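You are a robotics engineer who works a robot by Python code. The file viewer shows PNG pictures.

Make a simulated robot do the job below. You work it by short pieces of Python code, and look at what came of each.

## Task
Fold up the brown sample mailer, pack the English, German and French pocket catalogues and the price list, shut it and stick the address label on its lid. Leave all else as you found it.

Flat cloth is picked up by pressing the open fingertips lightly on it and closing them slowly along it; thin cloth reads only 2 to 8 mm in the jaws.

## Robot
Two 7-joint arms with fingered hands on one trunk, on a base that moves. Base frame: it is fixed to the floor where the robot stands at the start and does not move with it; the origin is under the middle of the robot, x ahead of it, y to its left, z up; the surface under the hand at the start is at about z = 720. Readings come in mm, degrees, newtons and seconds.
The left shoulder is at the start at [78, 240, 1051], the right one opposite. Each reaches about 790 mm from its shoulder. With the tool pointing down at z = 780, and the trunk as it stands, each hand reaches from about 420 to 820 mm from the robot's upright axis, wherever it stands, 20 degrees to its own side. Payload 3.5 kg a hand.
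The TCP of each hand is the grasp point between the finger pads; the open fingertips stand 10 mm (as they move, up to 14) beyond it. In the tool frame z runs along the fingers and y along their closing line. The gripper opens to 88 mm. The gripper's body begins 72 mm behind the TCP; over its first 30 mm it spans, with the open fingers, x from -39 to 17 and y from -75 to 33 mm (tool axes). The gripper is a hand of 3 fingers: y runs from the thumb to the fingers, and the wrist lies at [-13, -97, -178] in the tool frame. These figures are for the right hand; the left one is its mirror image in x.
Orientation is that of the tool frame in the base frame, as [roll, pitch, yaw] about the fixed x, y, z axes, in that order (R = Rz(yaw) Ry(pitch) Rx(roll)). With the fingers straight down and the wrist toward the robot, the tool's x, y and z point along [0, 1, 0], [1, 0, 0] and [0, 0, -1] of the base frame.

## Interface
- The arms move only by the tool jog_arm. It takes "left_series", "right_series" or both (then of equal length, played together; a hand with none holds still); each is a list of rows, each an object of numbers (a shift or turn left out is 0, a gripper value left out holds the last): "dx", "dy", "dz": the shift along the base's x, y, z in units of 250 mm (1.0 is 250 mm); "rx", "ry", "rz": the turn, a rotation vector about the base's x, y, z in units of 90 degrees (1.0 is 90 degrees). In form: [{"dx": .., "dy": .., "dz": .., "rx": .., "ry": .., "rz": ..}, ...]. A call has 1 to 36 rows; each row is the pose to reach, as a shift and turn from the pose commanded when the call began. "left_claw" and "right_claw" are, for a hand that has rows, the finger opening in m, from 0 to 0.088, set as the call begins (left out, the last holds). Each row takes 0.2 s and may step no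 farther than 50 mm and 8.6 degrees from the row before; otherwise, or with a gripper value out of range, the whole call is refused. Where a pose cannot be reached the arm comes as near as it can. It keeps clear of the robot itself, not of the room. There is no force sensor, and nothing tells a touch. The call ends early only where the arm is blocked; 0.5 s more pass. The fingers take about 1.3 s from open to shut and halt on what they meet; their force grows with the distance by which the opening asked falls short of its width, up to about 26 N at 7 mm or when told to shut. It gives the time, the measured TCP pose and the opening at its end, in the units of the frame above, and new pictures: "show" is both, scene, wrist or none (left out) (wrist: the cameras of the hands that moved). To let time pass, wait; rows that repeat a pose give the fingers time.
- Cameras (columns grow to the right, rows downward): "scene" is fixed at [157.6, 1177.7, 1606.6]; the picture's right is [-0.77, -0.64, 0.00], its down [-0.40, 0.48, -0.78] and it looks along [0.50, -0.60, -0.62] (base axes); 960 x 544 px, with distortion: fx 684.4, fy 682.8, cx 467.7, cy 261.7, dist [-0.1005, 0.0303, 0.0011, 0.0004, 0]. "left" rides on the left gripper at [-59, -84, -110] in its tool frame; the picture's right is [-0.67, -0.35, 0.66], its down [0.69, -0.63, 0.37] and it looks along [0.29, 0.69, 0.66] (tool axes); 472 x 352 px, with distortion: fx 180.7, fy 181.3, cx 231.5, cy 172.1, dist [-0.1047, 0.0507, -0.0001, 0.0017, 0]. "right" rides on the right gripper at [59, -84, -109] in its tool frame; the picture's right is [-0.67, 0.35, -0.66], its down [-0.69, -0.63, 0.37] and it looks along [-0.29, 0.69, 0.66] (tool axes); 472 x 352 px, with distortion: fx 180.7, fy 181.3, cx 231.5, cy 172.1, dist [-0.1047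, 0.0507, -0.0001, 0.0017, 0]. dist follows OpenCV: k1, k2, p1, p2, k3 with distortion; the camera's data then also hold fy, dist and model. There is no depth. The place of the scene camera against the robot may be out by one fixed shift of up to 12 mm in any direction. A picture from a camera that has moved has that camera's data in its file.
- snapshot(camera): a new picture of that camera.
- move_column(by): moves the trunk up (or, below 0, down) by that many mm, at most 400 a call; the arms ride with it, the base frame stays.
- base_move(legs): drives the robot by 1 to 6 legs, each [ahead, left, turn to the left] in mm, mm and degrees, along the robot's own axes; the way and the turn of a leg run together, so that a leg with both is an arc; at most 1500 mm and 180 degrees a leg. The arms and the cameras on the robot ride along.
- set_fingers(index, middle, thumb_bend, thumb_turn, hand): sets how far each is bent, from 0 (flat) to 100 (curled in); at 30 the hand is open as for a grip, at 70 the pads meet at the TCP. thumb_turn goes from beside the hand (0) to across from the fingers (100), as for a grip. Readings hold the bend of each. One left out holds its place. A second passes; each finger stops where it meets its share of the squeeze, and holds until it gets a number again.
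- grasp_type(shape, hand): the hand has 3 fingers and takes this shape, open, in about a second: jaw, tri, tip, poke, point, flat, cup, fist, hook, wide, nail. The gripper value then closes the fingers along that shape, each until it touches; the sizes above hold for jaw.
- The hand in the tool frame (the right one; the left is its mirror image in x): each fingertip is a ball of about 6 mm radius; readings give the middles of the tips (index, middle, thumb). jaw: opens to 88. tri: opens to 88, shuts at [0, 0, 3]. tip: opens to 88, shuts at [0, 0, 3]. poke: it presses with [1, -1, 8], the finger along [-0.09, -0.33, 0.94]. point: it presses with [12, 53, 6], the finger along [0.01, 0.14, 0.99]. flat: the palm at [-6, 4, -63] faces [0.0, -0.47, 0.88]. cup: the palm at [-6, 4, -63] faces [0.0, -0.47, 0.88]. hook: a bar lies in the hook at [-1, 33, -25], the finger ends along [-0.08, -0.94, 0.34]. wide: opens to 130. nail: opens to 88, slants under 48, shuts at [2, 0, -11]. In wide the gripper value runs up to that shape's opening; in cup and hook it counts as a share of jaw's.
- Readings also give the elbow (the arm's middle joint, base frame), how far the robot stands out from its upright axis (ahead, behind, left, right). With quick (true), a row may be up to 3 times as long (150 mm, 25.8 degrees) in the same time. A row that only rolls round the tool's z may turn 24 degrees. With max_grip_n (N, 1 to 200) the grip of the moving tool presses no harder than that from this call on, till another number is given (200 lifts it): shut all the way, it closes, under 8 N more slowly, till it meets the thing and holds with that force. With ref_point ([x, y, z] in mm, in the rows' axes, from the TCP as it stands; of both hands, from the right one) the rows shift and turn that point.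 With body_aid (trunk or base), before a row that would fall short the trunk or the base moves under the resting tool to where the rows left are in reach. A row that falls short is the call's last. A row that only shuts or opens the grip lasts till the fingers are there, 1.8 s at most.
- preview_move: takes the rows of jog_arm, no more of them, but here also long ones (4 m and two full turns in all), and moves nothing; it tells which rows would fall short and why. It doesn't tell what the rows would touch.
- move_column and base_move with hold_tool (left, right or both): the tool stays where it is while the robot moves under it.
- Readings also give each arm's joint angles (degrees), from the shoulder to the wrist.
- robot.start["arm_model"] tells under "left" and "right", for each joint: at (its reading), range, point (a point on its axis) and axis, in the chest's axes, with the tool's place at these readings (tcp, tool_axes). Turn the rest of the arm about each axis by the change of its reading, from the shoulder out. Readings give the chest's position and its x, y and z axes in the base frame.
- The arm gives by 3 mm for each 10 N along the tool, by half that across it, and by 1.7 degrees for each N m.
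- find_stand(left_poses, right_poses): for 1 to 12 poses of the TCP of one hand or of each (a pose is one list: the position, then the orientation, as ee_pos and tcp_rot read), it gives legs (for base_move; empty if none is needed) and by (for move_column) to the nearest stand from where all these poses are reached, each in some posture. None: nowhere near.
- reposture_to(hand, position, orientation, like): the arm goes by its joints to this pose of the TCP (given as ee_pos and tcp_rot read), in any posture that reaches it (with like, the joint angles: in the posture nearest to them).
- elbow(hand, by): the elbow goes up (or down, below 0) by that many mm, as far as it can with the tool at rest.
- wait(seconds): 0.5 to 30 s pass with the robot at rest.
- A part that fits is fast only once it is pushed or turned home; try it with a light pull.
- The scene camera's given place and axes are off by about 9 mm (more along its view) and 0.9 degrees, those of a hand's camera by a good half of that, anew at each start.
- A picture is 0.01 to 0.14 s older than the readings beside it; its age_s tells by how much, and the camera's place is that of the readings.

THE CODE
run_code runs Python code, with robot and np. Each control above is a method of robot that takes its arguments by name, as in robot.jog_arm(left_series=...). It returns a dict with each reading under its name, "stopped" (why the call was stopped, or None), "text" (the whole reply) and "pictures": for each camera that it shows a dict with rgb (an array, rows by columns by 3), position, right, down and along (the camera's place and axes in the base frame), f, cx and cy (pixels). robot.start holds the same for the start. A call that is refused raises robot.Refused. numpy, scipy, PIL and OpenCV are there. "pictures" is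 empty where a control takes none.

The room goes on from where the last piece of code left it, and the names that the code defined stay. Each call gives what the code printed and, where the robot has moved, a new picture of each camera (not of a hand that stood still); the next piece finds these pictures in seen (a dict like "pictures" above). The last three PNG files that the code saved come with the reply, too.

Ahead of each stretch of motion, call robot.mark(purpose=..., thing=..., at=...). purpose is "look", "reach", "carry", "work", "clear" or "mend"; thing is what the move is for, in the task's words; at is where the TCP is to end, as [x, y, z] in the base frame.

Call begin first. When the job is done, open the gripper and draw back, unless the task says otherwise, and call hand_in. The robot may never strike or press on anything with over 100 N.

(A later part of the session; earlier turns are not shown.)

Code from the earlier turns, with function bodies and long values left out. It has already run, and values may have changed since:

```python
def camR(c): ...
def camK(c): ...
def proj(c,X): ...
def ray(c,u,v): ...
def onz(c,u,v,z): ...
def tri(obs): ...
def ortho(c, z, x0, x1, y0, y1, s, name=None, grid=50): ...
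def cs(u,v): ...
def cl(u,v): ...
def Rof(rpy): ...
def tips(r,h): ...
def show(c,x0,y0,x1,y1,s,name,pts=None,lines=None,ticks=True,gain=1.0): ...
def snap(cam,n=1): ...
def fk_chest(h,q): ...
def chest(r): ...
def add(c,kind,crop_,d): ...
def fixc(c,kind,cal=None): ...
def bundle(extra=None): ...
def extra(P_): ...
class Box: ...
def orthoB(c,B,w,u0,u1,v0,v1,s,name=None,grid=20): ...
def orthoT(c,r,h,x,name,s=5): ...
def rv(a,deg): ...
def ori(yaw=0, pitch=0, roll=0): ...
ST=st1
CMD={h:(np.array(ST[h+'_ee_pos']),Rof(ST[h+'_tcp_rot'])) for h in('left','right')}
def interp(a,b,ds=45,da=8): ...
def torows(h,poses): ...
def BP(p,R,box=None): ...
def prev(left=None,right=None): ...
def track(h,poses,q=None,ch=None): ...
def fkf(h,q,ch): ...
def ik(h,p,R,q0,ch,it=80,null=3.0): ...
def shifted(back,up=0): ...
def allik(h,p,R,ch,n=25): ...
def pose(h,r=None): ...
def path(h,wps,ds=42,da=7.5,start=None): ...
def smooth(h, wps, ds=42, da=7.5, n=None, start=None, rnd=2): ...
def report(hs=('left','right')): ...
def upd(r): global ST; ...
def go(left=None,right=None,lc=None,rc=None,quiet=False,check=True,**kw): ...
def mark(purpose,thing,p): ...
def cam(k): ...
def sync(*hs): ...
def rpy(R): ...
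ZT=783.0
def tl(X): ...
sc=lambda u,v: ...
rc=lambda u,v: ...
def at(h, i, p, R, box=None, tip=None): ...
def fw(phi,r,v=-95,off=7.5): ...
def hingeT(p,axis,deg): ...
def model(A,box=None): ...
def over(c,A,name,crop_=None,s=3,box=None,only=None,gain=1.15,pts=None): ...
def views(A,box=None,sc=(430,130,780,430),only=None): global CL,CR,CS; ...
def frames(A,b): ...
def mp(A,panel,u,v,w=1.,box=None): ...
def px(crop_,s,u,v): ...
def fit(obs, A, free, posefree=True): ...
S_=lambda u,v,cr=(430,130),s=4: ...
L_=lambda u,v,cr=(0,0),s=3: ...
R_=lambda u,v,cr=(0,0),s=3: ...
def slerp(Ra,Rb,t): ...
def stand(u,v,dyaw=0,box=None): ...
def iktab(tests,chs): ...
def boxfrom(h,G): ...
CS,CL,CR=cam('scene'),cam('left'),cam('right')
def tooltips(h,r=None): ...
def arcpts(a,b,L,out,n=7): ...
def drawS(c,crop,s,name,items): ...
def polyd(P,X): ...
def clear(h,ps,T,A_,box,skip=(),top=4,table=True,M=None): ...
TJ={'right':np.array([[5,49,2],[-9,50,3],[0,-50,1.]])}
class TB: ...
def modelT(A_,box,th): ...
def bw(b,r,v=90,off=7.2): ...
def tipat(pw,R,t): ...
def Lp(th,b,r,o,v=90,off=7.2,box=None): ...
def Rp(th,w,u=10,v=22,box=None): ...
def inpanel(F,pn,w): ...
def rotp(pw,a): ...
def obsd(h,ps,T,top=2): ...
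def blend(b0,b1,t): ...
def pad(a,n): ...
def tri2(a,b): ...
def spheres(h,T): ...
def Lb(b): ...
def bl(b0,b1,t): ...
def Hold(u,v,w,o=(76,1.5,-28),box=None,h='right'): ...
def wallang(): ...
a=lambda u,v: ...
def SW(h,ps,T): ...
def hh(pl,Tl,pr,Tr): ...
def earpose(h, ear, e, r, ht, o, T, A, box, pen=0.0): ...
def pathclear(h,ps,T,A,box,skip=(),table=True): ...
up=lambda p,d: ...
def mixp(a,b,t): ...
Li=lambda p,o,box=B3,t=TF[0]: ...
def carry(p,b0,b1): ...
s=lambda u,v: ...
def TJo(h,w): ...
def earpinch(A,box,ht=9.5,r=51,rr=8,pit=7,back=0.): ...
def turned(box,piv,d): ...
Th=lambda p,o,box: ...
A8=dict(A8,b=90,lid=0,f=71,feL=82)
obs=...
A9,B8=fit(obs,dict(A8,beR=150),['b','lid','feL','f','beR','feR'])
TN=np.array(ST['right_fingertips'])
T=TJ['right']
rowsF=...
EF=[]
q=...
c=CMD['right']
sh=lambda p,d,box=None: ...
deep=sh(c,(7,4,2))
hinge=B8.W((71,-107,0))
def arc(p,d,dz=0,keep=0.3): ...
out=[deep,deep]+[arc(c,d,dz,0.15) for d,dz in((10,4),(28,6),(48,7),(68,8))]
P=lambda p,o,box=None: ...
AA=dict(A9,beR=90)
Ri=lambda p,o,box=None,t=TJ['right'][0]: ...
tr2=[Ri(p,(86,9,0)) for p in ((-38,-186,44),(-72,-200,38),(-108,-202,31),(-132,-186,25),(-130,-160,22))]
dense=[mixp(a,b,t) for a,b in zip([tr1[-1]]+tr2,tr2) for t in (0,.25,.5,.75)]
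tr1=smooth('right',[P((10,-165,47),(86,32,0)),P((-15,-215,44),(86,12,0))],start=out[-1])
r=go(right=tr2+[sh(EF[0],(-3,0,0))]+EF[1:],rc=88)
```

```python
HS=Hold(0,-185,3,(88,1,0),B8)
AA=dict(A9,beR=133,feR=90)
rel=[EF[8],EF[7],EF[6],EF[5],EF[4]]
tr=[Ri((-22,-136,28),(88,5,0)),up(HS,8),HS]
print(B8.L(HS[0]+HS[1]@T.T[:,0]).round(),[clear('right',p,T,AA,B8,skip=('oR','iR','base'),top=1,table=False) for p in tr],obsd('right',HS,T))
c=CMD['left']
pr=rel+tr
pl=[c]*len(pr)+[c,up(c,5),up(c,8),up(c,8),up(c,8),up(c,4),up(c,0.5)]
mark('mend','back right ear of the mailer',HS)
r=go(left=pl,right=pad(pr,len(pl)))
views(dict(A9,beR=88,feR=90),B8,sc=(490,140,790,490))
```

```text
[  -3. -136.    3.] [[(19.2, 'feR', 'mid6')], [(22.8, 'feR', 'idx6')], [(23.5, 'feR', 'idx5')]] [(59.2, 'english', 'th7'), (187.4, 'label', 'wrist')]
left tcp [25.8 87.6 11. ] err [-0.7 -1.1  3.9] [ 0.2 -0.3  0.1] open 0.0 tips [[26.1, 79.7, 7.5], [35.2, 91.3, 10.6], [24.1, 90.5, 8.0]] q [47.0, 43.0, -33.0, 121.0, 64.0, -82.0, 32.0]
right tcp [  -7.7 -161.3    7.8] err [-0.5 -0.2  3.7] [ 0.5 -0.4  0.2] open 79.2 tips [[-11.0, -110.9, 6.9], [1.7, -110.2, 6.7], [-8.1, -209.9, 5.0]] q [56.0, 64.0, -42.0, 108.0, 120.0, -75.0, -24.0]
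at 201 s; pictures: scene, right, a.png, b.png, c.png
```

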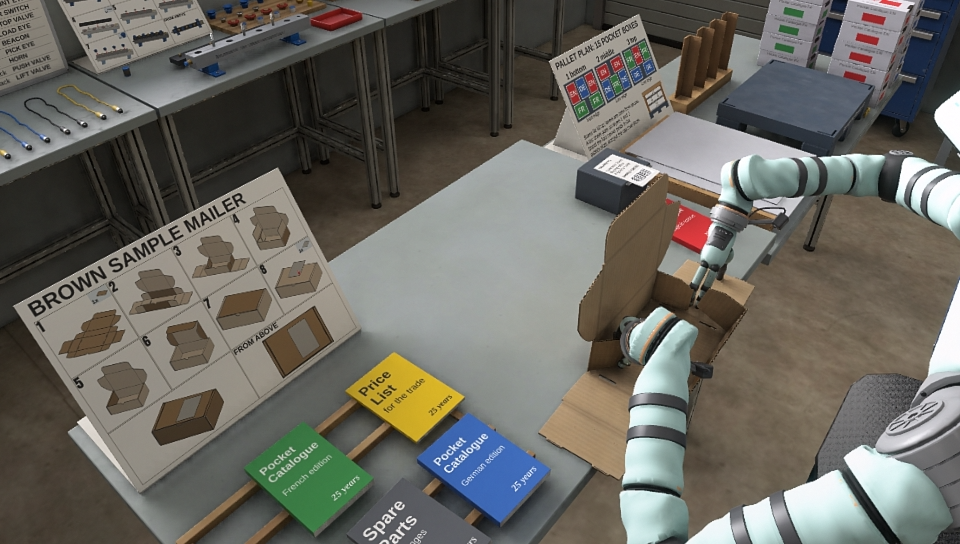

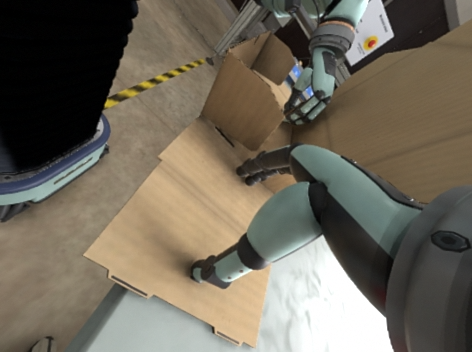

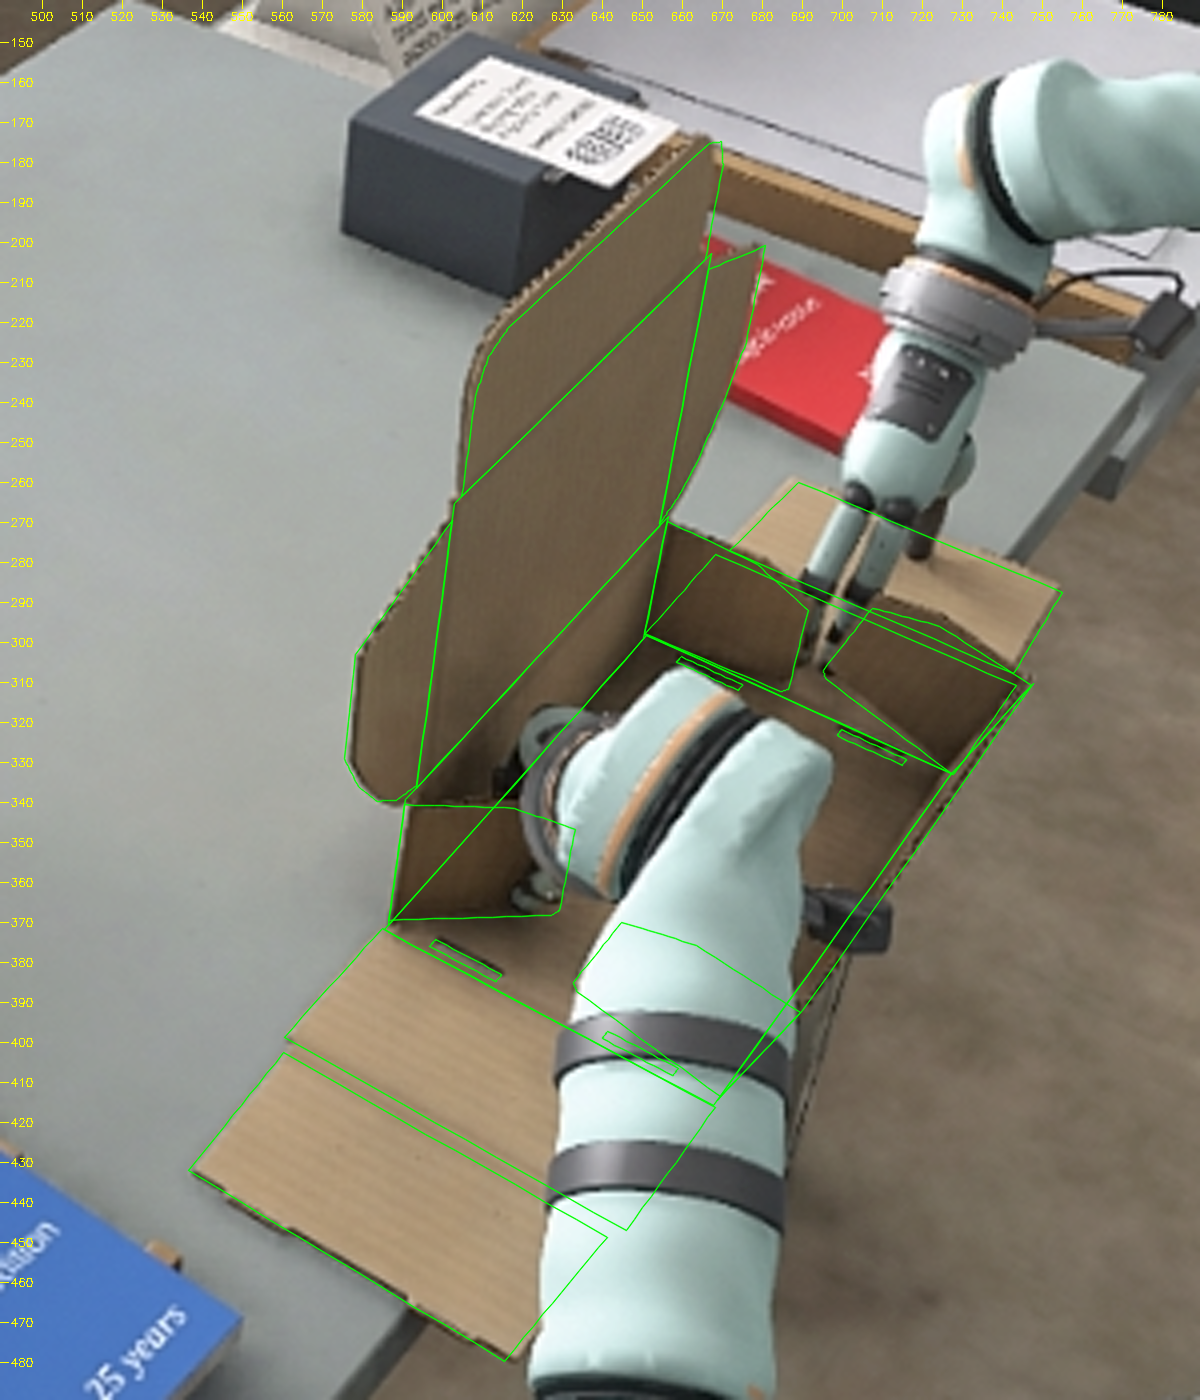

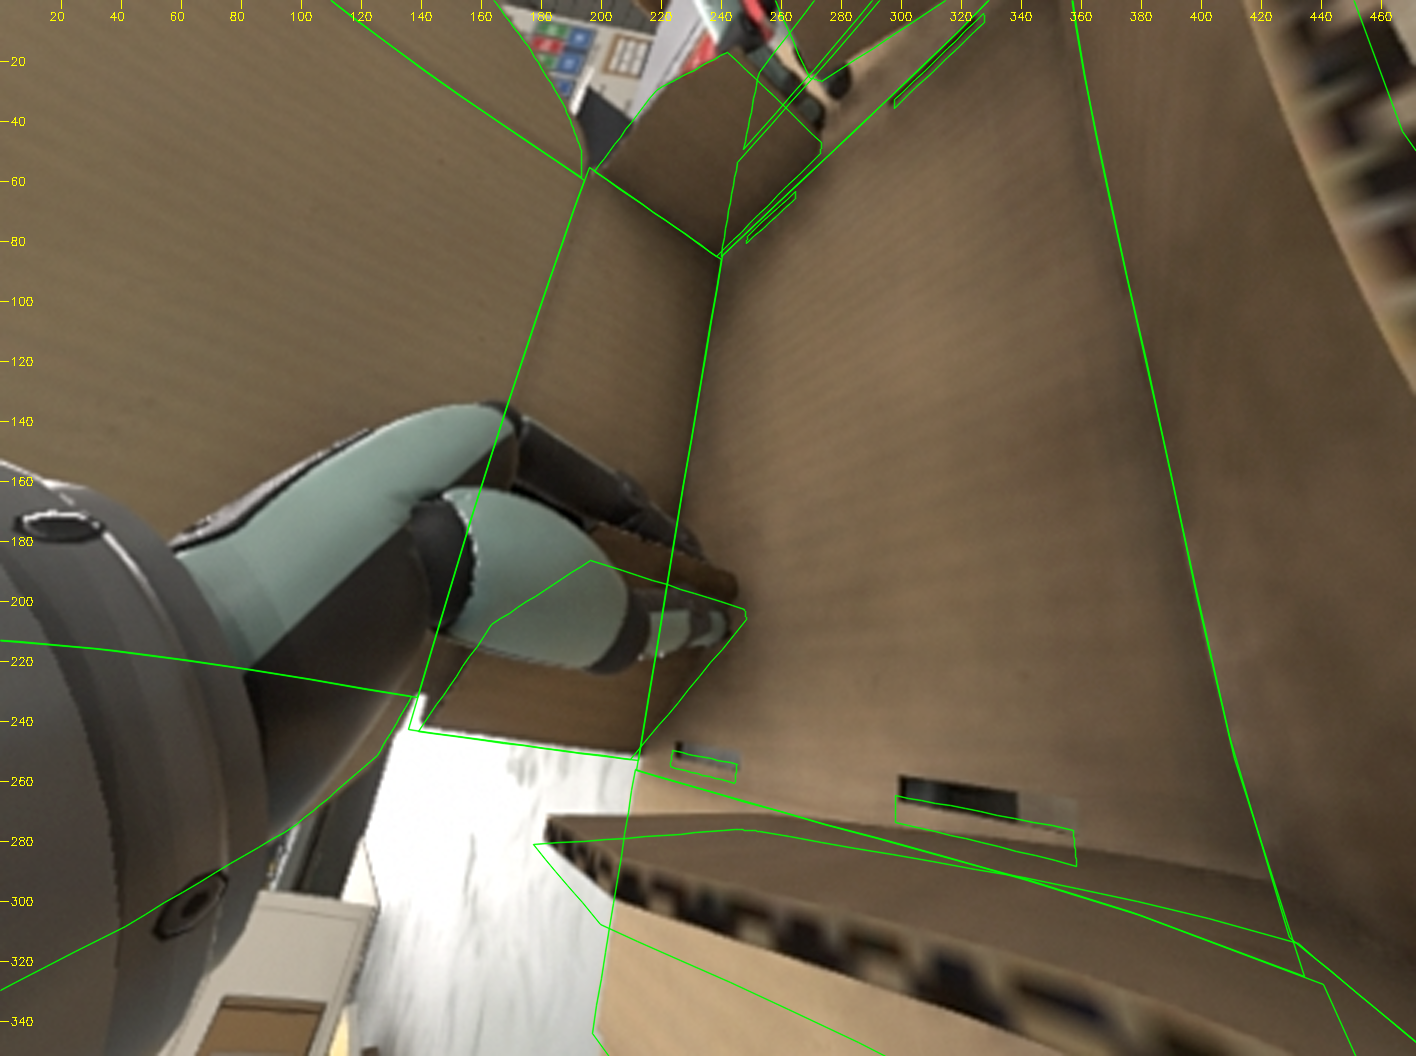

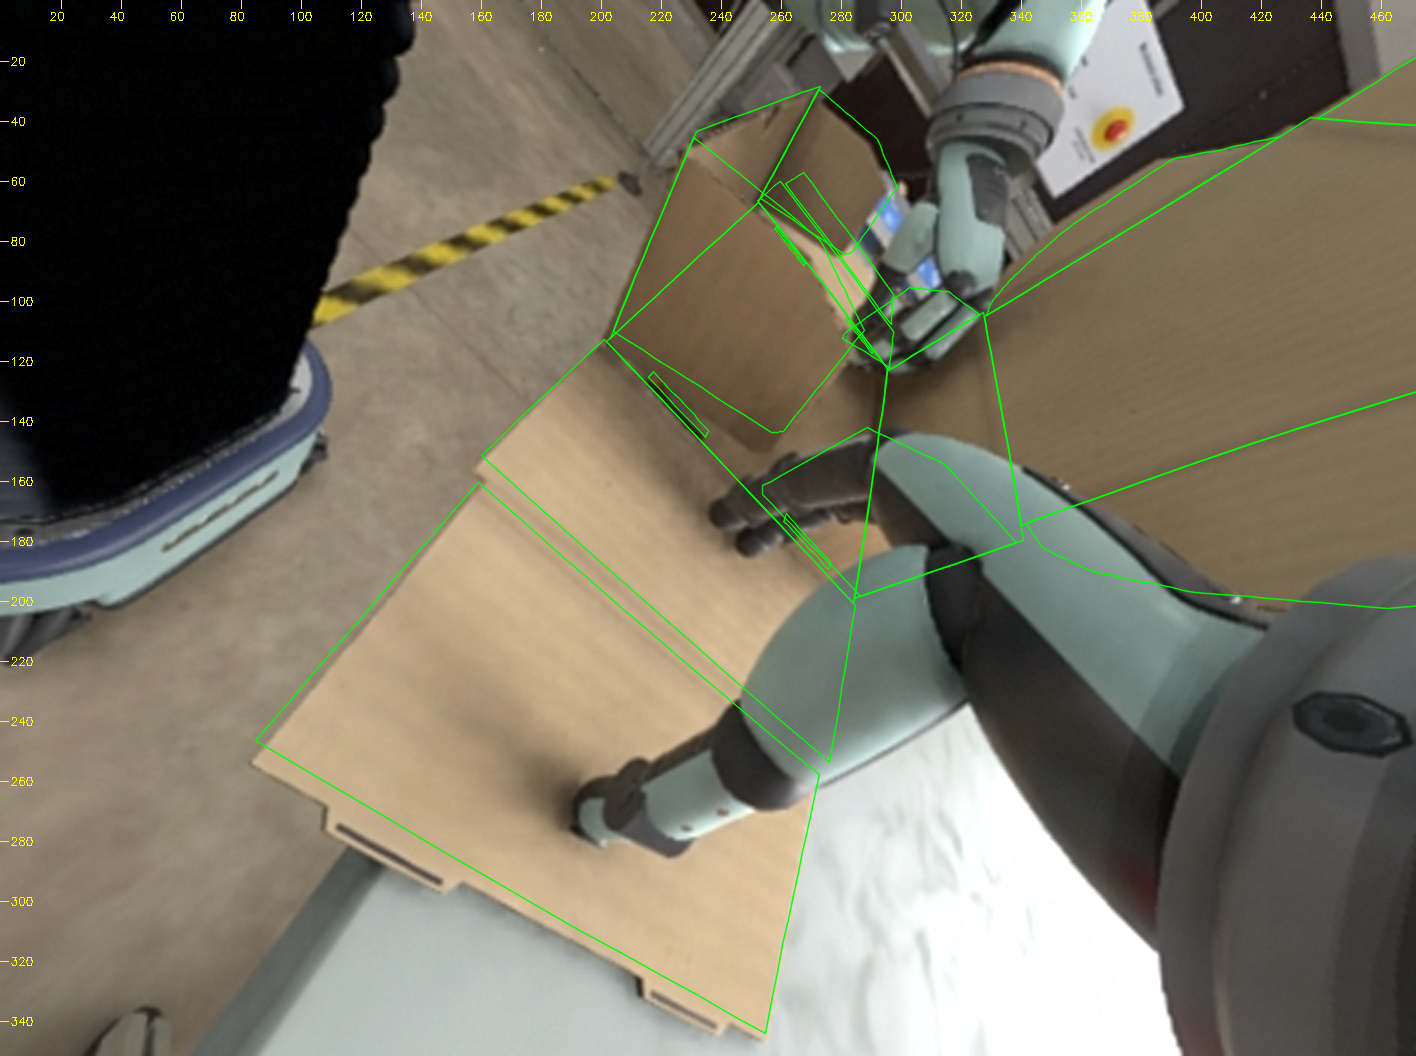

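```python
obs=[(*s(188,1172),'base',(65,252.5)),(*s(504,1360),'base',(-65,252.5)),(*s(1060,585),'base',(-65,-252.5)),(*s(432,938),'base',(52.5,104)),(*s(497,974),'base',(23,104)),
(*s(406,804),'b',(140.5,101)),(*s(358,646),'lfL',(251,159)),(*s(762,243),'lfR',(251,-159)),(*s(1031,682),'f',(-139.5,-107)),(*s(882,594),'feR',(-121,-174)),(*s(806,600),'beR',(122,-174)),
(*R_(251,762),'base',(-65,-252.5)),(*R_(765,1040),'base',(65,-252.5)),(*R_(474,470),'base',(-72,-180)),(*R_(765,453),'feR',(-75,-174)),(*R_(815,92),'f',(-139.5,107)),
(*L_(899,785),'base',(-23,104)),(*L_(727,52),'beR',(122,-174)),(*L_(1245,0),'f',(-139.5,107),(-139.5,-107))]
A10,B9=fit(obs,dict(A9,beR=88,feR=88),['b','lid','f','beR','feR'])
for uv in((385,868),(262,1050)): print(B9.L(onz(CR,*px((0,0),3,*uv),ZT)).round(1))
for uv in((326,830),(443,891),(461,884),(326,803),(640,997),(720,1035)): print('tab',B9.L(onz(CR,*px((0,0),3,*uv),ZT+2.5)).round(1))
```

```text
shift [-9.  22.5  1. ] pose [424.  389.5 783. ] 1.0 {'b': np.float64(89.4), 'lid': np.float64(0.3), 'f': np.float64(72.4), 'beR': np.float64(85.5), 'feR': np.float64(80.7)} res [2.  1.5 1.1 0.6 0.9 6.6 2.1 0.2 1.5 0.6 1.1 1.1 1.2 2.4 2.6 3.6 2.6 1.4 1.1]
[ -36.5 -257.     0. ]
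[ -36.8 -278.9    0. ]
tab [ -49.  -256.5    2.5]
tab [ -26.1 -256.1    2.5]
tab [ -23.7 -254.     2.5]
tab [ -51.7 -253.5    2.5]
tab [  22.9 -256.2    2.5]
tab [  47.5 -255.6    2.5]
at 201 s; pictures: none, as the robot has not moved
```

```python
A10=dict(A10,feR=84)
P=lambda p,o,box=None:BP(p,ori(*o),box or B9)
Ri=lambda p,o,box=None,t=TJ['right'][0]:tipat((box or B9).W(p),(box or B9).R@ori(*o),t)
Rm=lambda p,o,box=None:Ri(p,o,box,TJ['right'][1])
n0=Rm((-110,-58,46),(90,3,0)); n1=Rm((-78.5,-58,48),(90,3,0))
go1=[Rm(p,o) for p,o in (((8,-138,22),(88,2,0)),((-25,-142,36),(89,3,0)),((-68,-142,43),(90,3,0)),((-105,-130,45),(90,3,0)),((-114,-92,46),(90,3,0)))]+[n0]
dn=lambda ps:[mixp(a,b,t) for a,b in zip(ps,ps[1:]) for t in (0,.25,.5,.75)]+[ps[-1]]
print(pathclear('right',dn(go1),T,A10,B9),clear('right',n1,T,dict(A10,f=90),B9),hh(CMD['left'],TJo('left',2),n1,T))
TS=np.array([(5,49,2),(-9,50,3),(0,-11,3.5)])
# chain model
def chain(t1,t2,t3):
    a=np.radians([t1,t1+t2,t1+t2+t3]);p=np.array([110,1.]);P_=[p]
    for L,x in zip((69.5,6.5,66.5),a): p=p+L*np.array([np.cos(x),np.sin(x)]);P_.append(p)
    return np.array(P_),a
def solve(f,soft=1.0,one=False):
    # least work shape that keeps the fingertip f (s,w) on the outer side of the inner wall
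    from scipy.optimize import minimize
    E=lambda t:0.026*t+np.where(t<63,0.0015*t*t,0.0015*63*63+0.189*(t-63))
    def con(t):
        C,a=chain(*t);n=np.array([np.sin(a[2]),-np.cos(a[2])]);return (f-C[2])@n-7.3
    best=minimize(lambda t:E(t[0])+soft*(E(t[1])+E(t[2])),solve.x,bounds=[(0,90),(0,100),(0,100)],constraints=[{'type':'ineq','fun':con}],method='SLSQP');solve.x=best.x
    C,a=chain(*best.x);return best.x.round(),round((f-C[2])@[np.cos(a[2]),np.sin(a[2])])
fp=[(221,0),(216,26),(203,52),(182,75),(155,91),(125,98),(98,95),(75,84.5)]
for soft in(1,0.5,2):
    solve.x=np.array([5,1,1.]);print(soft,[solve(np.array(f,float),soft) for f in fp])
```

```text
((9.9, 'f', 'mid5'), 14) [(-0.4, 'f', 'mid5'), (36.6, 'feR', 'th2'), (39.4, 'oR', 'th7'), (40.6, 'base', 'mid7')] (128.3, 'palm', 'mid5')
1 [(array([3., 0., 0.]), 35), (array([17.,  1.,  0.]), 33), (array([30.,  5.,  2.]), 29), (array([45.,  9.,  6.]), 26), (array([61., 14.,  9.]), 24), (array([80., 13.,  8.]), 21), (array([90., 27., 19.]), 19), (array([33., 67., 61.]), 100)]
0.5 [(array([3., 0., 0.]), 35), (array([13.,  7.,  5.]), 32), (array([24., 16., 11.]), 30), (array([31., 31., 25.]), 33), (array([16., 52., 48.]), 68), (array([14., 60., 57.]), 91), (array([13., 68., 61.]), 108), (array([12., 79., 61.]), 120)]
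2 [(array([3., 0., 0.]), 35), (array([17.,  0.,  0.]), 33), (array([33.,  0.,  0.]), 30), (array([50.,  1.,  0.]), 27), (array([67.,  2.,  0.]), 24), (array([85.,  2.,  0.]), 22), (array([90., 27., 19.]), 19), (array([90., 47., 39.]), 31)]
at 201 s; pictures: none, as the robot has not moved
```

```python
U0=Rm((-48,-222,-25),(73,45,0))
nud=[mixp(n0,n1,0.5),n1,n1,mixp(n0,n1,0.6),mixp(n0,n1,0.15)]
tr=smooth('right',[Rm((-114,-130,30),(84,20,0)),Rm((-102,-215,-24),(75,42,0)),U0],start=nud[-1])
print(len(tr),pathclear('right',dn(tr),T,dict(A10,f=80),B9,table=False),[B9.L(p[0]+p[1]@T[1]).round().tolist() for p in tr])
def tableclear(h,ps,T):
    X,r,n=SW(h,ps,T); d=np.hypot(np.maximum(391.5-X[:,0],0),np.maximum(X[:,2]-ZT,0))-r; i=d.argmin(); return round(float(d[i]),1),n[i]
print(min(tableclear('right',p,T) for p in dn(tr)))
print(prev(right=[up(CMD['right'],12)]+go1+nud+tr))
```

```text
8 ((-8.0, 'iR', 'mid4'), 26) [[-107.0, -74.0, 43.0], [-110.0, -102.0, 36.0], [-111.0, -128.0, 27.0], [-110.0, -154.0, 14.0], [-107.0, -179.0, -1.0], [-98.0, -203.0, -16.0], [-68.0, -219.0, -25.0], [-48.0, -222.0, -25.0]]
(5.5, 'mid7')
every row is in reach
right fingertips at the last pose, as now bent (base frame): [[366.0, 169.0, 758.0], [379.0, 166.0, 757.0], [350.0, 101.0, 689.0]]
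at 203 s; pictures: scene
```

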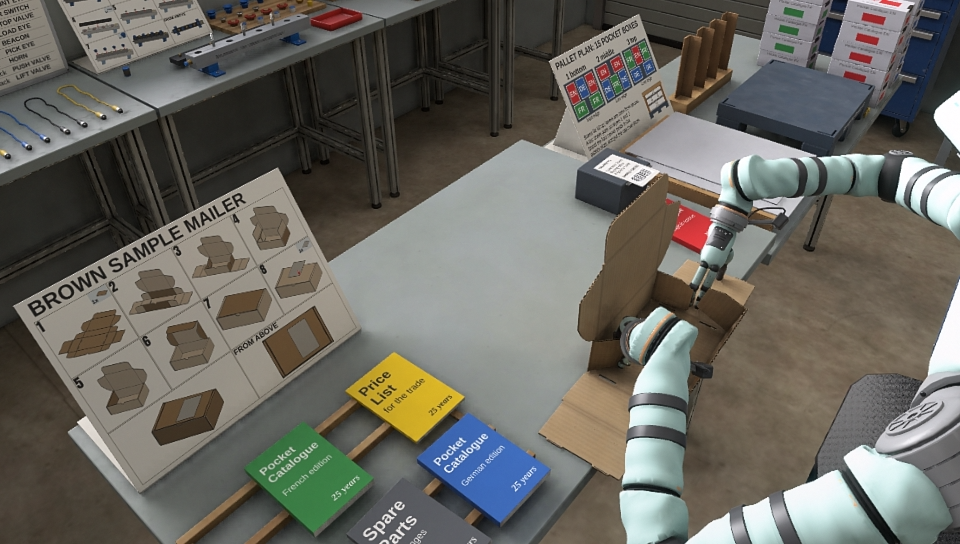

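```python
for v,w,pt in((-222,-36,45),(-226,-34,45),(-230,-32,45),(-226,-32,50),(-230,-29,50)):
    U=Rm((-48,v,w),(73,pt,0)); print(v,w,pt,clear('right',U,T,A10,B9,top=2,table=False),tableclear('right',U,T))
print([(n,q.round()) for n,q,r in spheres('right',T) if n.startswith('mid')])
```

```text
-222 -36 45 [(-1.6, 'iR', 'mid3'), (47.3, 'oR', 'idx7')] (5.5, 'mid7')
-226 -34 45 [(-3.3, 'iR', 'mid3'), (49.0, 'oR', 'idx7')] (5.4, 'mid7')
-230 -32 45 [(-1.9, 'iR', 'mid3'), (51.1, 'oR', 'idx7')] (5.3, 'mid7')
-226 -32 50 [(-1.5, 'iR', 'mid3'), (47.9, 'oR', 'idx7')] (5.4, 'mid7')
-230 -29 50 [(-1.7, 'iR', 'mid4'), (49.5, 'oR', 'idx7')] (5.3, 'mid7')
[('mid0', array([-10.,  29., -64.])), ('mid1', array([-10.,  38., -56.])), ('mid2', array([-10.,  45., -48.])), ('mid3', array([-10.,  50., -39.])), ('mid4', array([ -9.,  53., -30.])), ('mid5', array([ -9.,  54., -19.])), ('mid6', array([-9., 53., -9.])), ('mid7', array([-9., 50.,  3.]))]
at 203 s; pictures: none, as the robot has not moved
```

```python
from scipy.optimize import minimize
def segd(X,a,b):
    d=b-a;t=np.clip(((X-a)@d)/(d@d),0,1);return np.linalg.norm(X-(a+t[:,None]*d),axis=1),t
def hand2d(tip,pit,T_):
    # (s,w) of the hand's spheres, middle fingertip at tip
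    S=[x for x in spheres('right',T_) if x[0][:2] in('mi','th','pa')];p=np.radians(pit)
    Y=np.array([-np.cos(p),np.sin(p)]);Z=np.array([-np.sin(p),-np.cos(p)])
    Q=np.array([q for n,q,r in S]);Q=Q-T_[1]
    return np.array(tip)+Q[:,1:2]*Y+Q[:,2:3]*Z,np.array([r for n,q,r in S]),[n for n,q,r in S]
def sim(path,soft=1.,T_=TS,sub=8,show_=True):
    t=np.zeros(3);rest=np.zeros(3);K=np.array([1,soft,soft]);out=[]
    for a,b in zip(path,path[1:]):
        for k in range(1,sub+1):
            x=np.array(a)+(np.array(b)-a)*k/sub;X,rr,nm=hand2d(x[:2],x[2],T_);t0=t.copy()
            def E(u):
                C,an=chain(*u);e=u-rest
                en=(K*(0.026*np.sqrt((u-t0)**2+0.01)+np.where(e<63,0.0015*e*e,0.0015*63*63+0.189*(e-63)))).sum()
                pen=sum((np.maximum(rr+1.2-segd(X,C[i],C[i+1])[0],0)**2).sum() for i in range(3))
                return en+0.6*pen
            t=minimize(E,t,bounds=[(max(0,t[0]-6),min(91,t[0]+6))]+[(max(0,z-7),z+7) for z in t[1:]],method='L-BFGS-B').x
            rest=np.maximum(rest,t-63)
        C,an=chain(*t);d,tt=segd(X,C[2],C[3]);i=(d-rr).argmin();d0,t0_=segd(X,C[0],C[1]);j=(d0-rr).argmin()
        out.append((tuple(int(z) for z in b),t.round().astype(int).tolist(),nm[i],int(tt[i]*66.5),nm[j],round(float(d0[j]-rr[j]-1.2))))
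    for o in out: print(o)
    return t
path=[(222,-42,45),(219,-15,45),(211,12,45),(197,39,45),(177,63,45),(152,81,45),(125,91,45),(98,92,45),(75,85,45),(65,69,31),(59,52,17),(57.5,36,4)]
for soft in(1,0.5,3):
    print('soft',soft);sim(path,soft)
```

```text
soft 1
((219, -15, 45), [9, 1, 1], 'mid3', 62, 'mid7', 41)
((211, 12, 45), [18, 4, 3], 'mid3', 60, 'mid7', 29)
((197, 39, 45), [29, 8, 6], 'mid5', 38, 'mid7', 19)
((177, 63, 45), [15, 4, 3], 'th4', 66, 'th7', 36)
((152, 81, 45), [8, 0, 0], 'th7', 12, 'th7', 24)
((125, 91, 45), [7, 0, 0], 'th7', 0, 'th7', 32)
((98, 92, 45), [6, 0, 0], 'th5', 0, 'th7', 37)
((75, 85, 45), [5, 0, 0], 'th2', 0, 'th7', 32)
((65, 69, 31), [5, 0, 0], 'th5', 0, 'th7', 28)
((59, 52, 17), [4, 0, 0], 'th5', 0, 'th7', 25)
((57, 36, 4), [4, 0, 0], 'th6', 0, 'th7', 22)
soft 0.5
((219, -15, 45), [5, 5, 4], 'mid3', 62, 'mid7', 38)
((211, 12, 45), [12, 11, 9], 'mid4', 50, 'mid7', 26)
((197, 39, 45), [8, 7, 4], 'mid7', 20, 'mid7', 26)
((177, 63, 45), [1, 1, 2], 'th7', 35, 'th7', 36)
((152, 81, 45), [1, 1, 2], 'th7', 11, 'th7', 31)
((125, 91, 45), [1, 1, 2], 'th7', 0, 'th7', 38)
((98, 92, 45), [1, 1, 2], 'th5', 0, 'th7', 40)
((75, 85, 45), [1, 1, 1], 'th2', 0, 'th7', 33)
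((65, 69, 31), [1, 1, 1], 'th5', 0, 'th7', 29)
((59, 52, 17), [1, 1, 1], 'th6', 0, 'th7', 25)
((57, 36, 4), [1, 1, 1], 'th7', 0, 'th7', 23)
soft 3
((219, -15, 45), [9, 0, 0], 'mid3', 62, 'mid7', 41)
((211, 12, 45), [20, 1, 1], 'mid3', 60, 'mid7', 31)
((197, 39, 45), [33, 1, 1], 'mid4', 48, 'mid7', 22)
((177, 63, 45), [48, 2, 2], 'mid5', 37, 'mid7', 16)
((152, 81, 45), [66, 2, 2], 'mid7', 13, 'mid7', 14)
((125, 91, 45), [84, 3, 2], 'mid7', 14, 'mid7', 15)
((98, 92, 45), [91, 28, 18], 'mid7', 16, 'mid7', 17)
((75, 85, 45), [91, 45, 37], 'mid7', 30, 'th7', 1)
((65, 69, 31), [91, 56, 50], 'mid7', 38, 'th7', 0)
((59, 52, 17), [91, 64, 58], 'mid7', 48, 'th7', 1)
((57, 36, 4), [88, 75, 60], 'mid7', 60, 'th7', 0)
at 203 s; pictures: none, as the robot has not moved
```

```python
_h2=hand2d
def hand2d(tip,pit,T_):
    X,r,n=_h2(tip,pit,T_);o=[];ro=[];no=[]
    for i in range(len(n)):
        o.append(X[i]);ro.append(r[i]);no.append(n[i])
        if i+1<len(n) and n[i][:2]==n[i+1][:2] and n[i][:2]!='pa':
            for t in(.25,.5,.75): o.append(X[i]+(X[i+1]-X[i])*t);ro.append(r[i]+(r[i+1]-r[i])*t);no.append(n[i])
    return np.array(o),np.array(ro),no
def sim(path,soft=1.,T_=TS,sub=16):
    t=np.zeros(3);rest=np.zeros(3);K=np.array([1,soft,soft]);out=[]
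    for a,b in zip(path,path[1:]):
        for k in range(1,sub+1):
            x=np.array(a)+(np.array(b)-a)*k/sub;X,rr,nm=hand2d(x[:2],x[2],T_);t0=t.copy()
            def E(u):
                C,an=chain(*u);e=u-rest
                en=(K*(0.026*np.sqrt((u-t0)**2+0.02)+np.where(e<63,0.0015*e*e,0.0015*63*63+0.189*(e-63)))).sum()
                pen=sum((np.maximum(rr+1.2-segd(X,C[i],C[i+1])[0],0)**2).sum() for i in range(3))
                return en+0.15*pen
            t=minimize(E,t,bounds=[(max(0,t[0]-1.2),min(91,t[0]+2))]+[(max(0,z-1.5),z+3) for z in t[1:]],method='L-BFGS-B',options=dict(maxiter=25)).x
            rest=np.maximum(rest,t-63)
        C,an=chain(*t);d,tt=segd(X,C[2],C[3]);i=(d-rr).argmin();d0,t0_=segd(X,C[0],C[1]);j=(d0-rr).argmin()
        out.append((tuple(int(z) for z in b),t.round().astype(int).tolist(),nm[i],int(tt[i]*66.5),nm[j],round(float(d0[j]-rr[j]-1.2))))
    for o in out: print(o)
    return t
for soft in(1,0.5):
    print('soft',soft);sim(path,soft)
```

```text
soft 1
((219, -15, 45), [8, 2, 2], 'mid2', 66, 'mid6', 40)
((211, 12, 45), [17, 5, 4], 'mid3', 60, 'mid7', 28)
((197, 39, 45), [28, 8, 7], 'mid5', 38, 'mid7', 19)
((177, 63, 45), [43, 11, 9], 'mid7', 13, 'mid7', 15)
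((152, 81, 45), [63, 11, 9], 'mid7', 12, 'mid7', 14)
((125, 91, 45), [80, 13, 9], 'mid7', 13, 'mid7', 15)
((98, 92, 45), [91, 28, 18], 'mid7', 16, 'mid7', 17)
((75, 85, 45), [91, 45, 37], 'mid7', 30, 'th7', 1)
((65, 69, 31), [89, 57, 50], 'mid7', 40, 'th7', -1)
((59, 52, 17), [89, 64, 59], 'mid7', 51, 'th7', -1)
((57, 36, 4), [87, 73, 62], 'mid7', 62, 'th7', -1)
soft 0.5
((219, -15, 45), [5, 5, 4], 'mid2', 66, 'mid7', 38)
((211, 12, 45), [12, 11, 9], 'mid4', 50, 'mid7', 26)
((197, 39, 45), [22, 17, 14], 'mid6', 28, 'mid7', 18)
((177, 63, 45), [40, 19, 15], 'mid7', 14, 'mid7', 15)
((152, 81, 45), [56, 31, 19], 'mid7', 14, 'mid7', 16)
((125, 91, 45), [43, 52, 47], 'mid7', 49, 'th7', 0)
((98, 92, 45), [64, 50, 46], 'mid7', 45, 'th7', -1)
((75, 85, 45), [88, 46, 41], 'mid7', 33, 'th7', -1)
((65, 69, 31), [89, 57, 51], 'mid7', 40, 'th7', -1)
((59, 52, 17), [88, 64, 59], 'mid7', 51, 'th7', -1)
((57, 36, 4), [86, 74, 62], 'mid7', 62, 'th7', -1)
at 203 s; pictures: none, as the robot has not moved
```

```python
U0=Rm((-48,-223,-42),(73,45,0))
tr=smooth('right',[Rm((-114,-130,24),(84,20,0)),Rm((-104,-215,-42),(75,42,0)),U0],start=nud[-1])
print(len(tr),pathclear('right',dn(tr),T,dict(A10,f=80),B9,table=False),min(tableclear('right',p,T) for p in dn(tr)))
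mark('work','front wall of the mailer',n1)
r=go(right=[up(CMD['right'],12)]+go1[1:]+nud[:3],quiet=True); assert not r['stopped']
CR1=cam('right');CL1=cam('left')
mark('reach','right side wall of the mailer',U0)
r=go(right=nud[3:]+tr,quiet=True); assert not r['stopped']
r=upd(robot.set_fingers(thumb_bend=66,hand='right'))
report(); print(ST['right_fingertips'],ST['right_bend'],ST['right_elbow'])
views(dict(A10,f=80),B9,sc=(490,140,790,490))
```

```text
8 ((3.5, 'iR', 'mid2'), 26) (5.5, 'mid7')
left tcp [27.4 88.2 10.9] err [ 0.9 -0.5  3.8] [ 0.2 -0.3  0.2] open 0.0 tips [[27.7, 80.3, 7.4], [36.7, 91.1, 9.8], [24.8, 90.2, 7.8]] q [47.0, 43.0, -33.0, 121.0, 65.0, -82.0, 32.0]
right tcp [ -72.5 -237.4  -76.2] err [-0.6 -2.5 -1. ] [-0.2 -0.  -0.3] open 46.8 tips [[-66.1, -200.5, -42.3], [-53.8, -204.4, -41.9], [-79.8, -242.8, -86.6]] q [7.0, 48.0, -6.0, 96.0, 152.0, -74.0, -76.0]
[[4.2, 50.3, 2.2], [-8.8, 50.3, 1.7], [5.5, -12.4, 2.3]] [31.0, 30.0, 67.0, 98.0] [39.8, -90.1, 834.0]
at 209 s; pictures: scene, right, a.png, b.png, c.png
```

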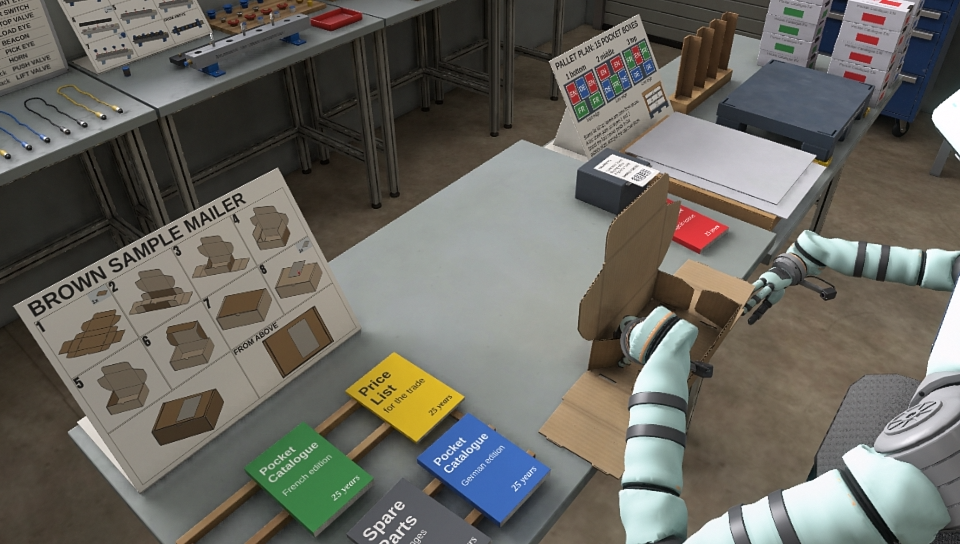

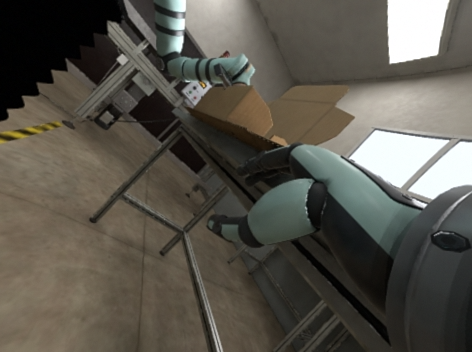

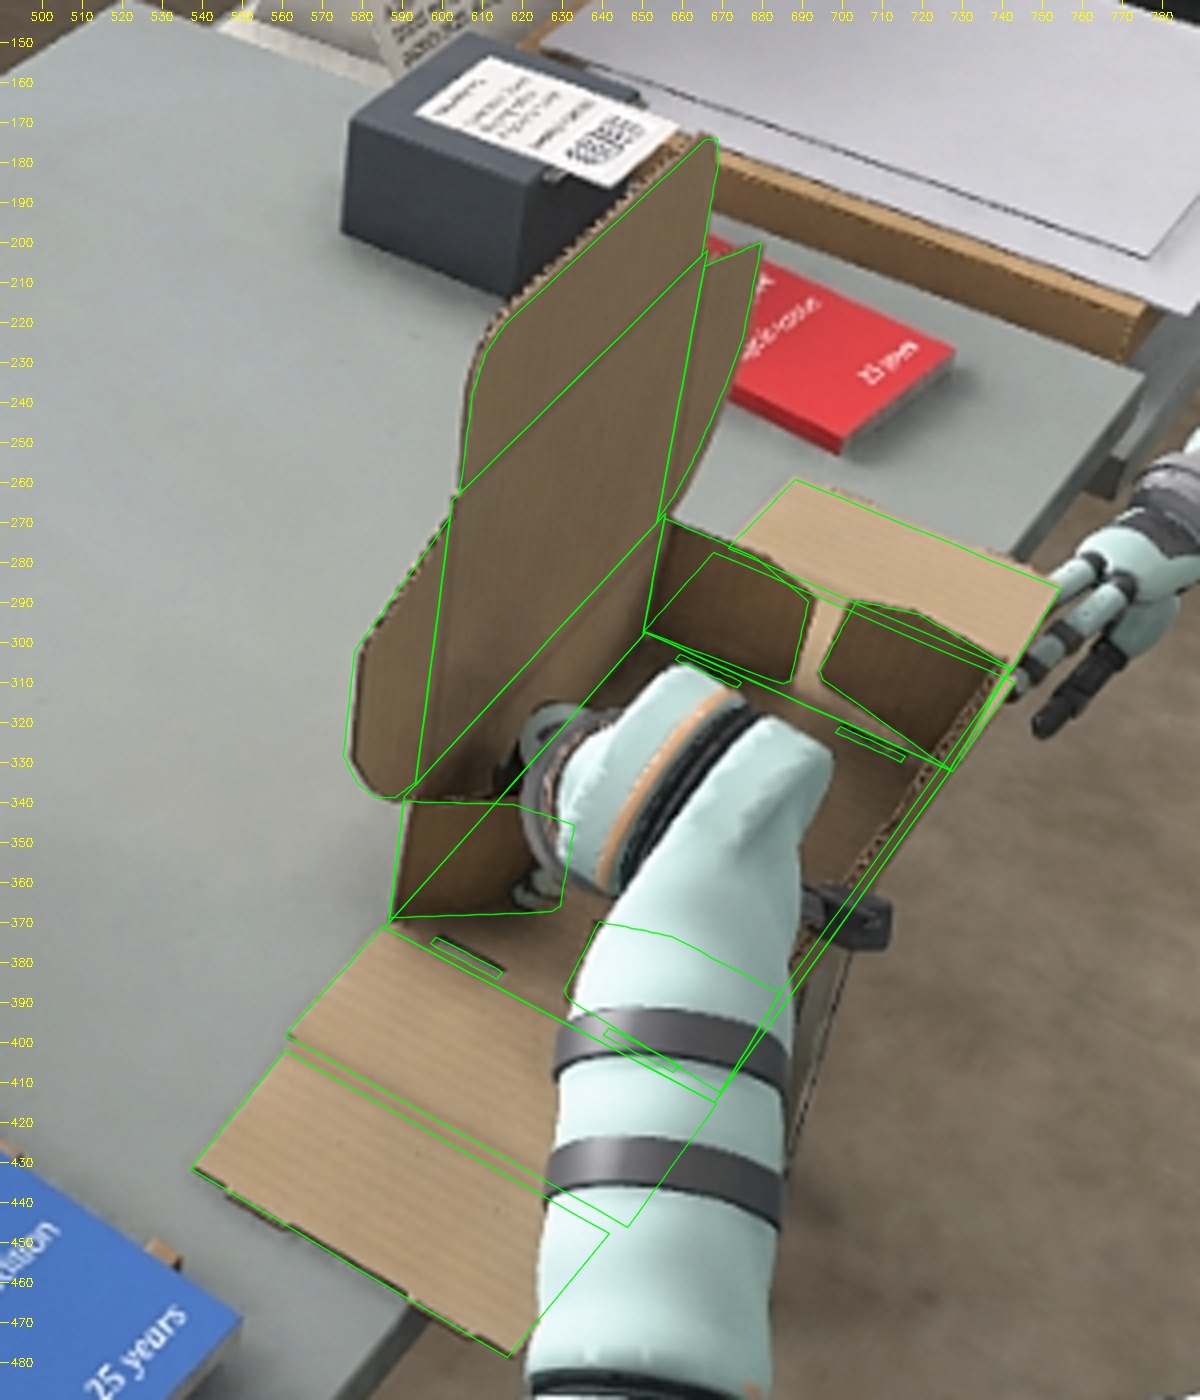

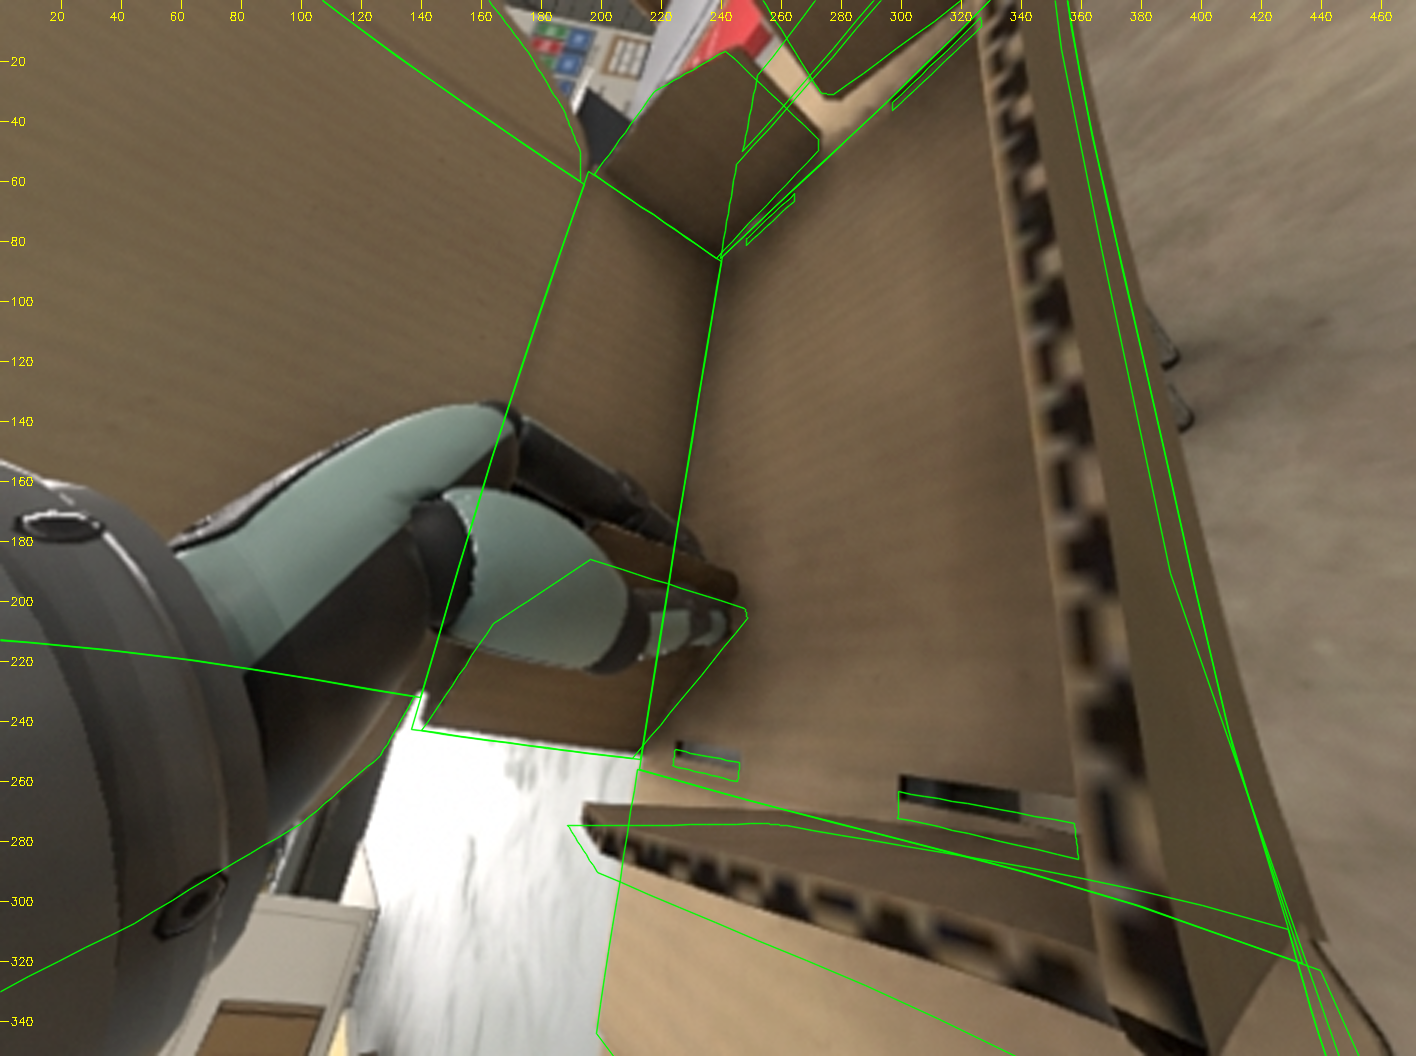

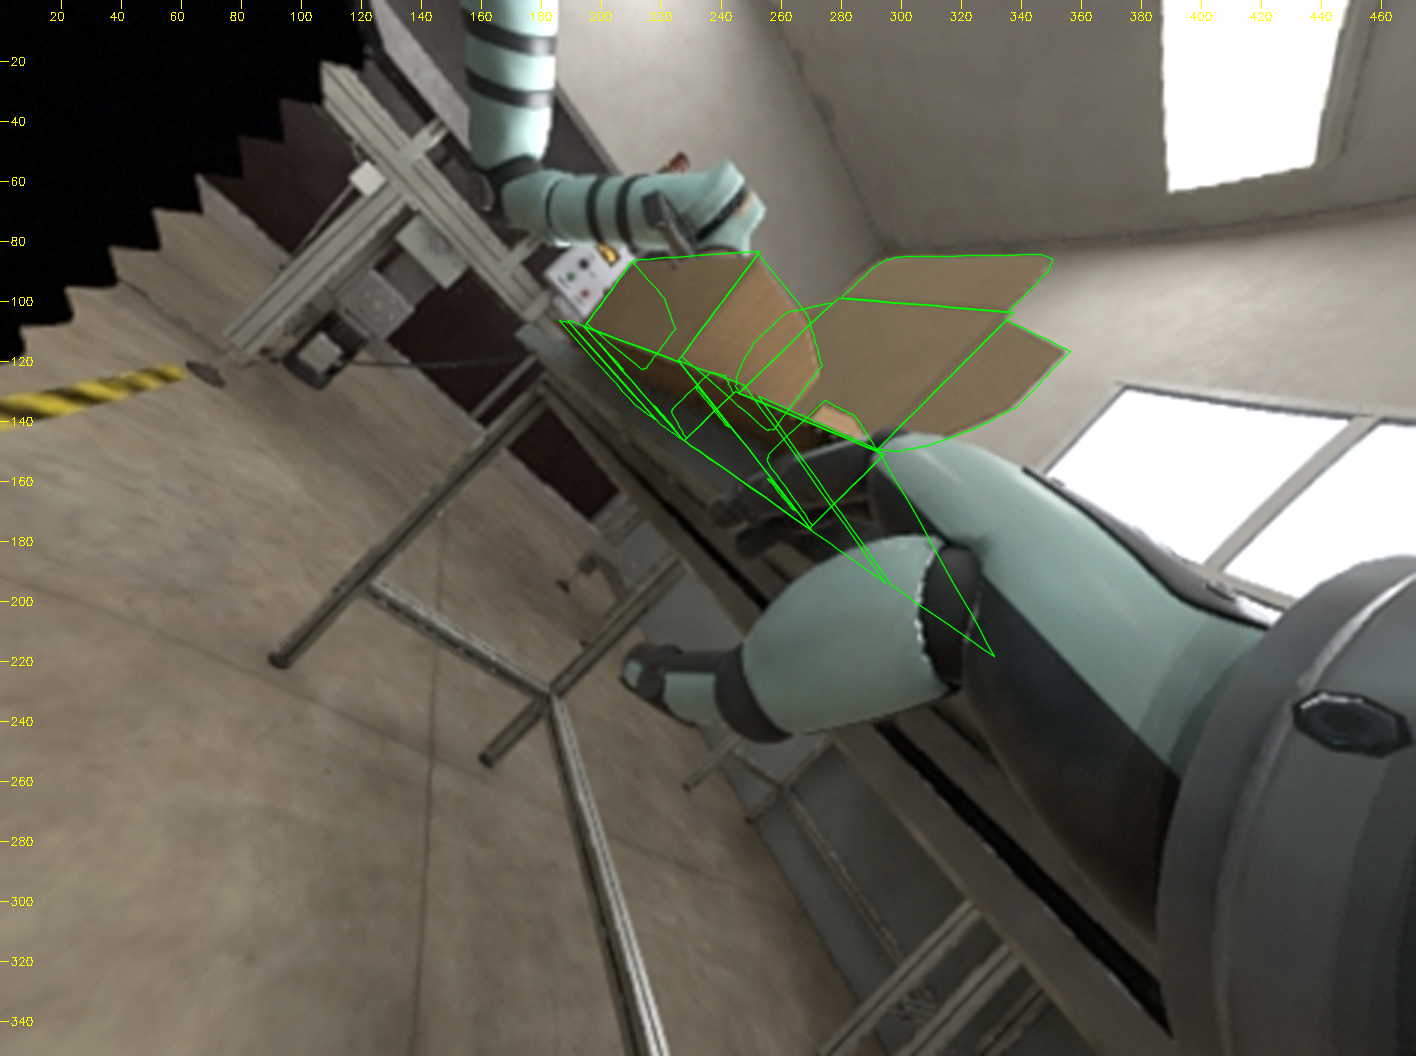

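```python
TS=np.array([(4.2,50,2),(-8.8,50,2.5),(5.5,-12.4,2.5)])
SP=[(-48,220,-15,73),(-48,213,13,73),(-46,201,41,75),(-40,182,67,79),(-30,156,87,84),(-20,127,97,89),(-12,99,96,90),(-8,75,85,90)]
SR=[Rm((u,-s_,w),(y,45,0)) for u,s_,w,y in SP]
print([tableclear('right',p,TS) for p in SR],[obsd('right',p,TS)[0] for p in SR])
A11=dict(A10,f=82,beR=86,feR=85)
print([clear('right',p,TS,A11,B9,skip=('oR','iR'),top=1,table=False) for p in SR])
ps=[mixp(CMD['right'],SR[0],0.45)]+SR[:4]+[mixp(SR[3],SR[4],0.6),SR[4]]
mark('work','right side wall of the mailer',ps[-1])
r=go(right=ps)
report(['left'])
views(dict(A11,oR=62,iR=25),B9,sc=(490,140,790,490))
```

```text
[(5.8, 'mid7'), (11.9, 'mid7'), (28.7, 'th7'), (29.0, 'th7'), (39.1, 'th7'), (47.2, 'th7'), (46.2, 'th7'), (35.2, 'th7')] [(97.2, 'english', 'mid3'), (104.2, 'english', 'mid3'), (107.2, 'english', 'flange'), (101.2, 'english', 'wrist'), (91.1, 'english', 'wrist'), (81.6, 'english', 'wrist'), (75.4, 'english', 'wrist'), (63.9, 'english', 'wrist')]
[[(100.9, 'base', 'idx7')], [(93.6, 'base', 'idx7')], [(82.4, 'feR', 'idx7')], [(63.5, 'feR', 'idx7')], [(41.4, 'feR', 'idx7')], [(26.1, 'feR', 'idx7')], [(24.9, 'feR', 'th7')], [(0.8, 'feR', 'th7')]]
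right tcp [ -49.8 -169.8   53.8] err [-1.4  0.8  0. ] [ 0.1 -0.3  0.3] open 45.4 tips [[-52.4, -134.2, 86.8], [-38.2, -133.9, 88.3], [-55.8, -176.5, 43.4]] q [22.0, 56.0, -10.0, 108.0, 152.0, -70.0, -57.0]
left tcp [27.4 88.1 10.9] err [ 0.9 -0.6  3.8] [ 0.2 -0.2  0. ] open 0.0 tips [[27.7, 80.2, 7.4], [36.7, 91.0, 9.8], [24.8, 90.2, 7.8]] q [47.0, 43.0, -33.0, 121.0, 65.0, -82.0, 32.0]
at 211 s; pictures: scene, right, a.png, b.png, c.png
```

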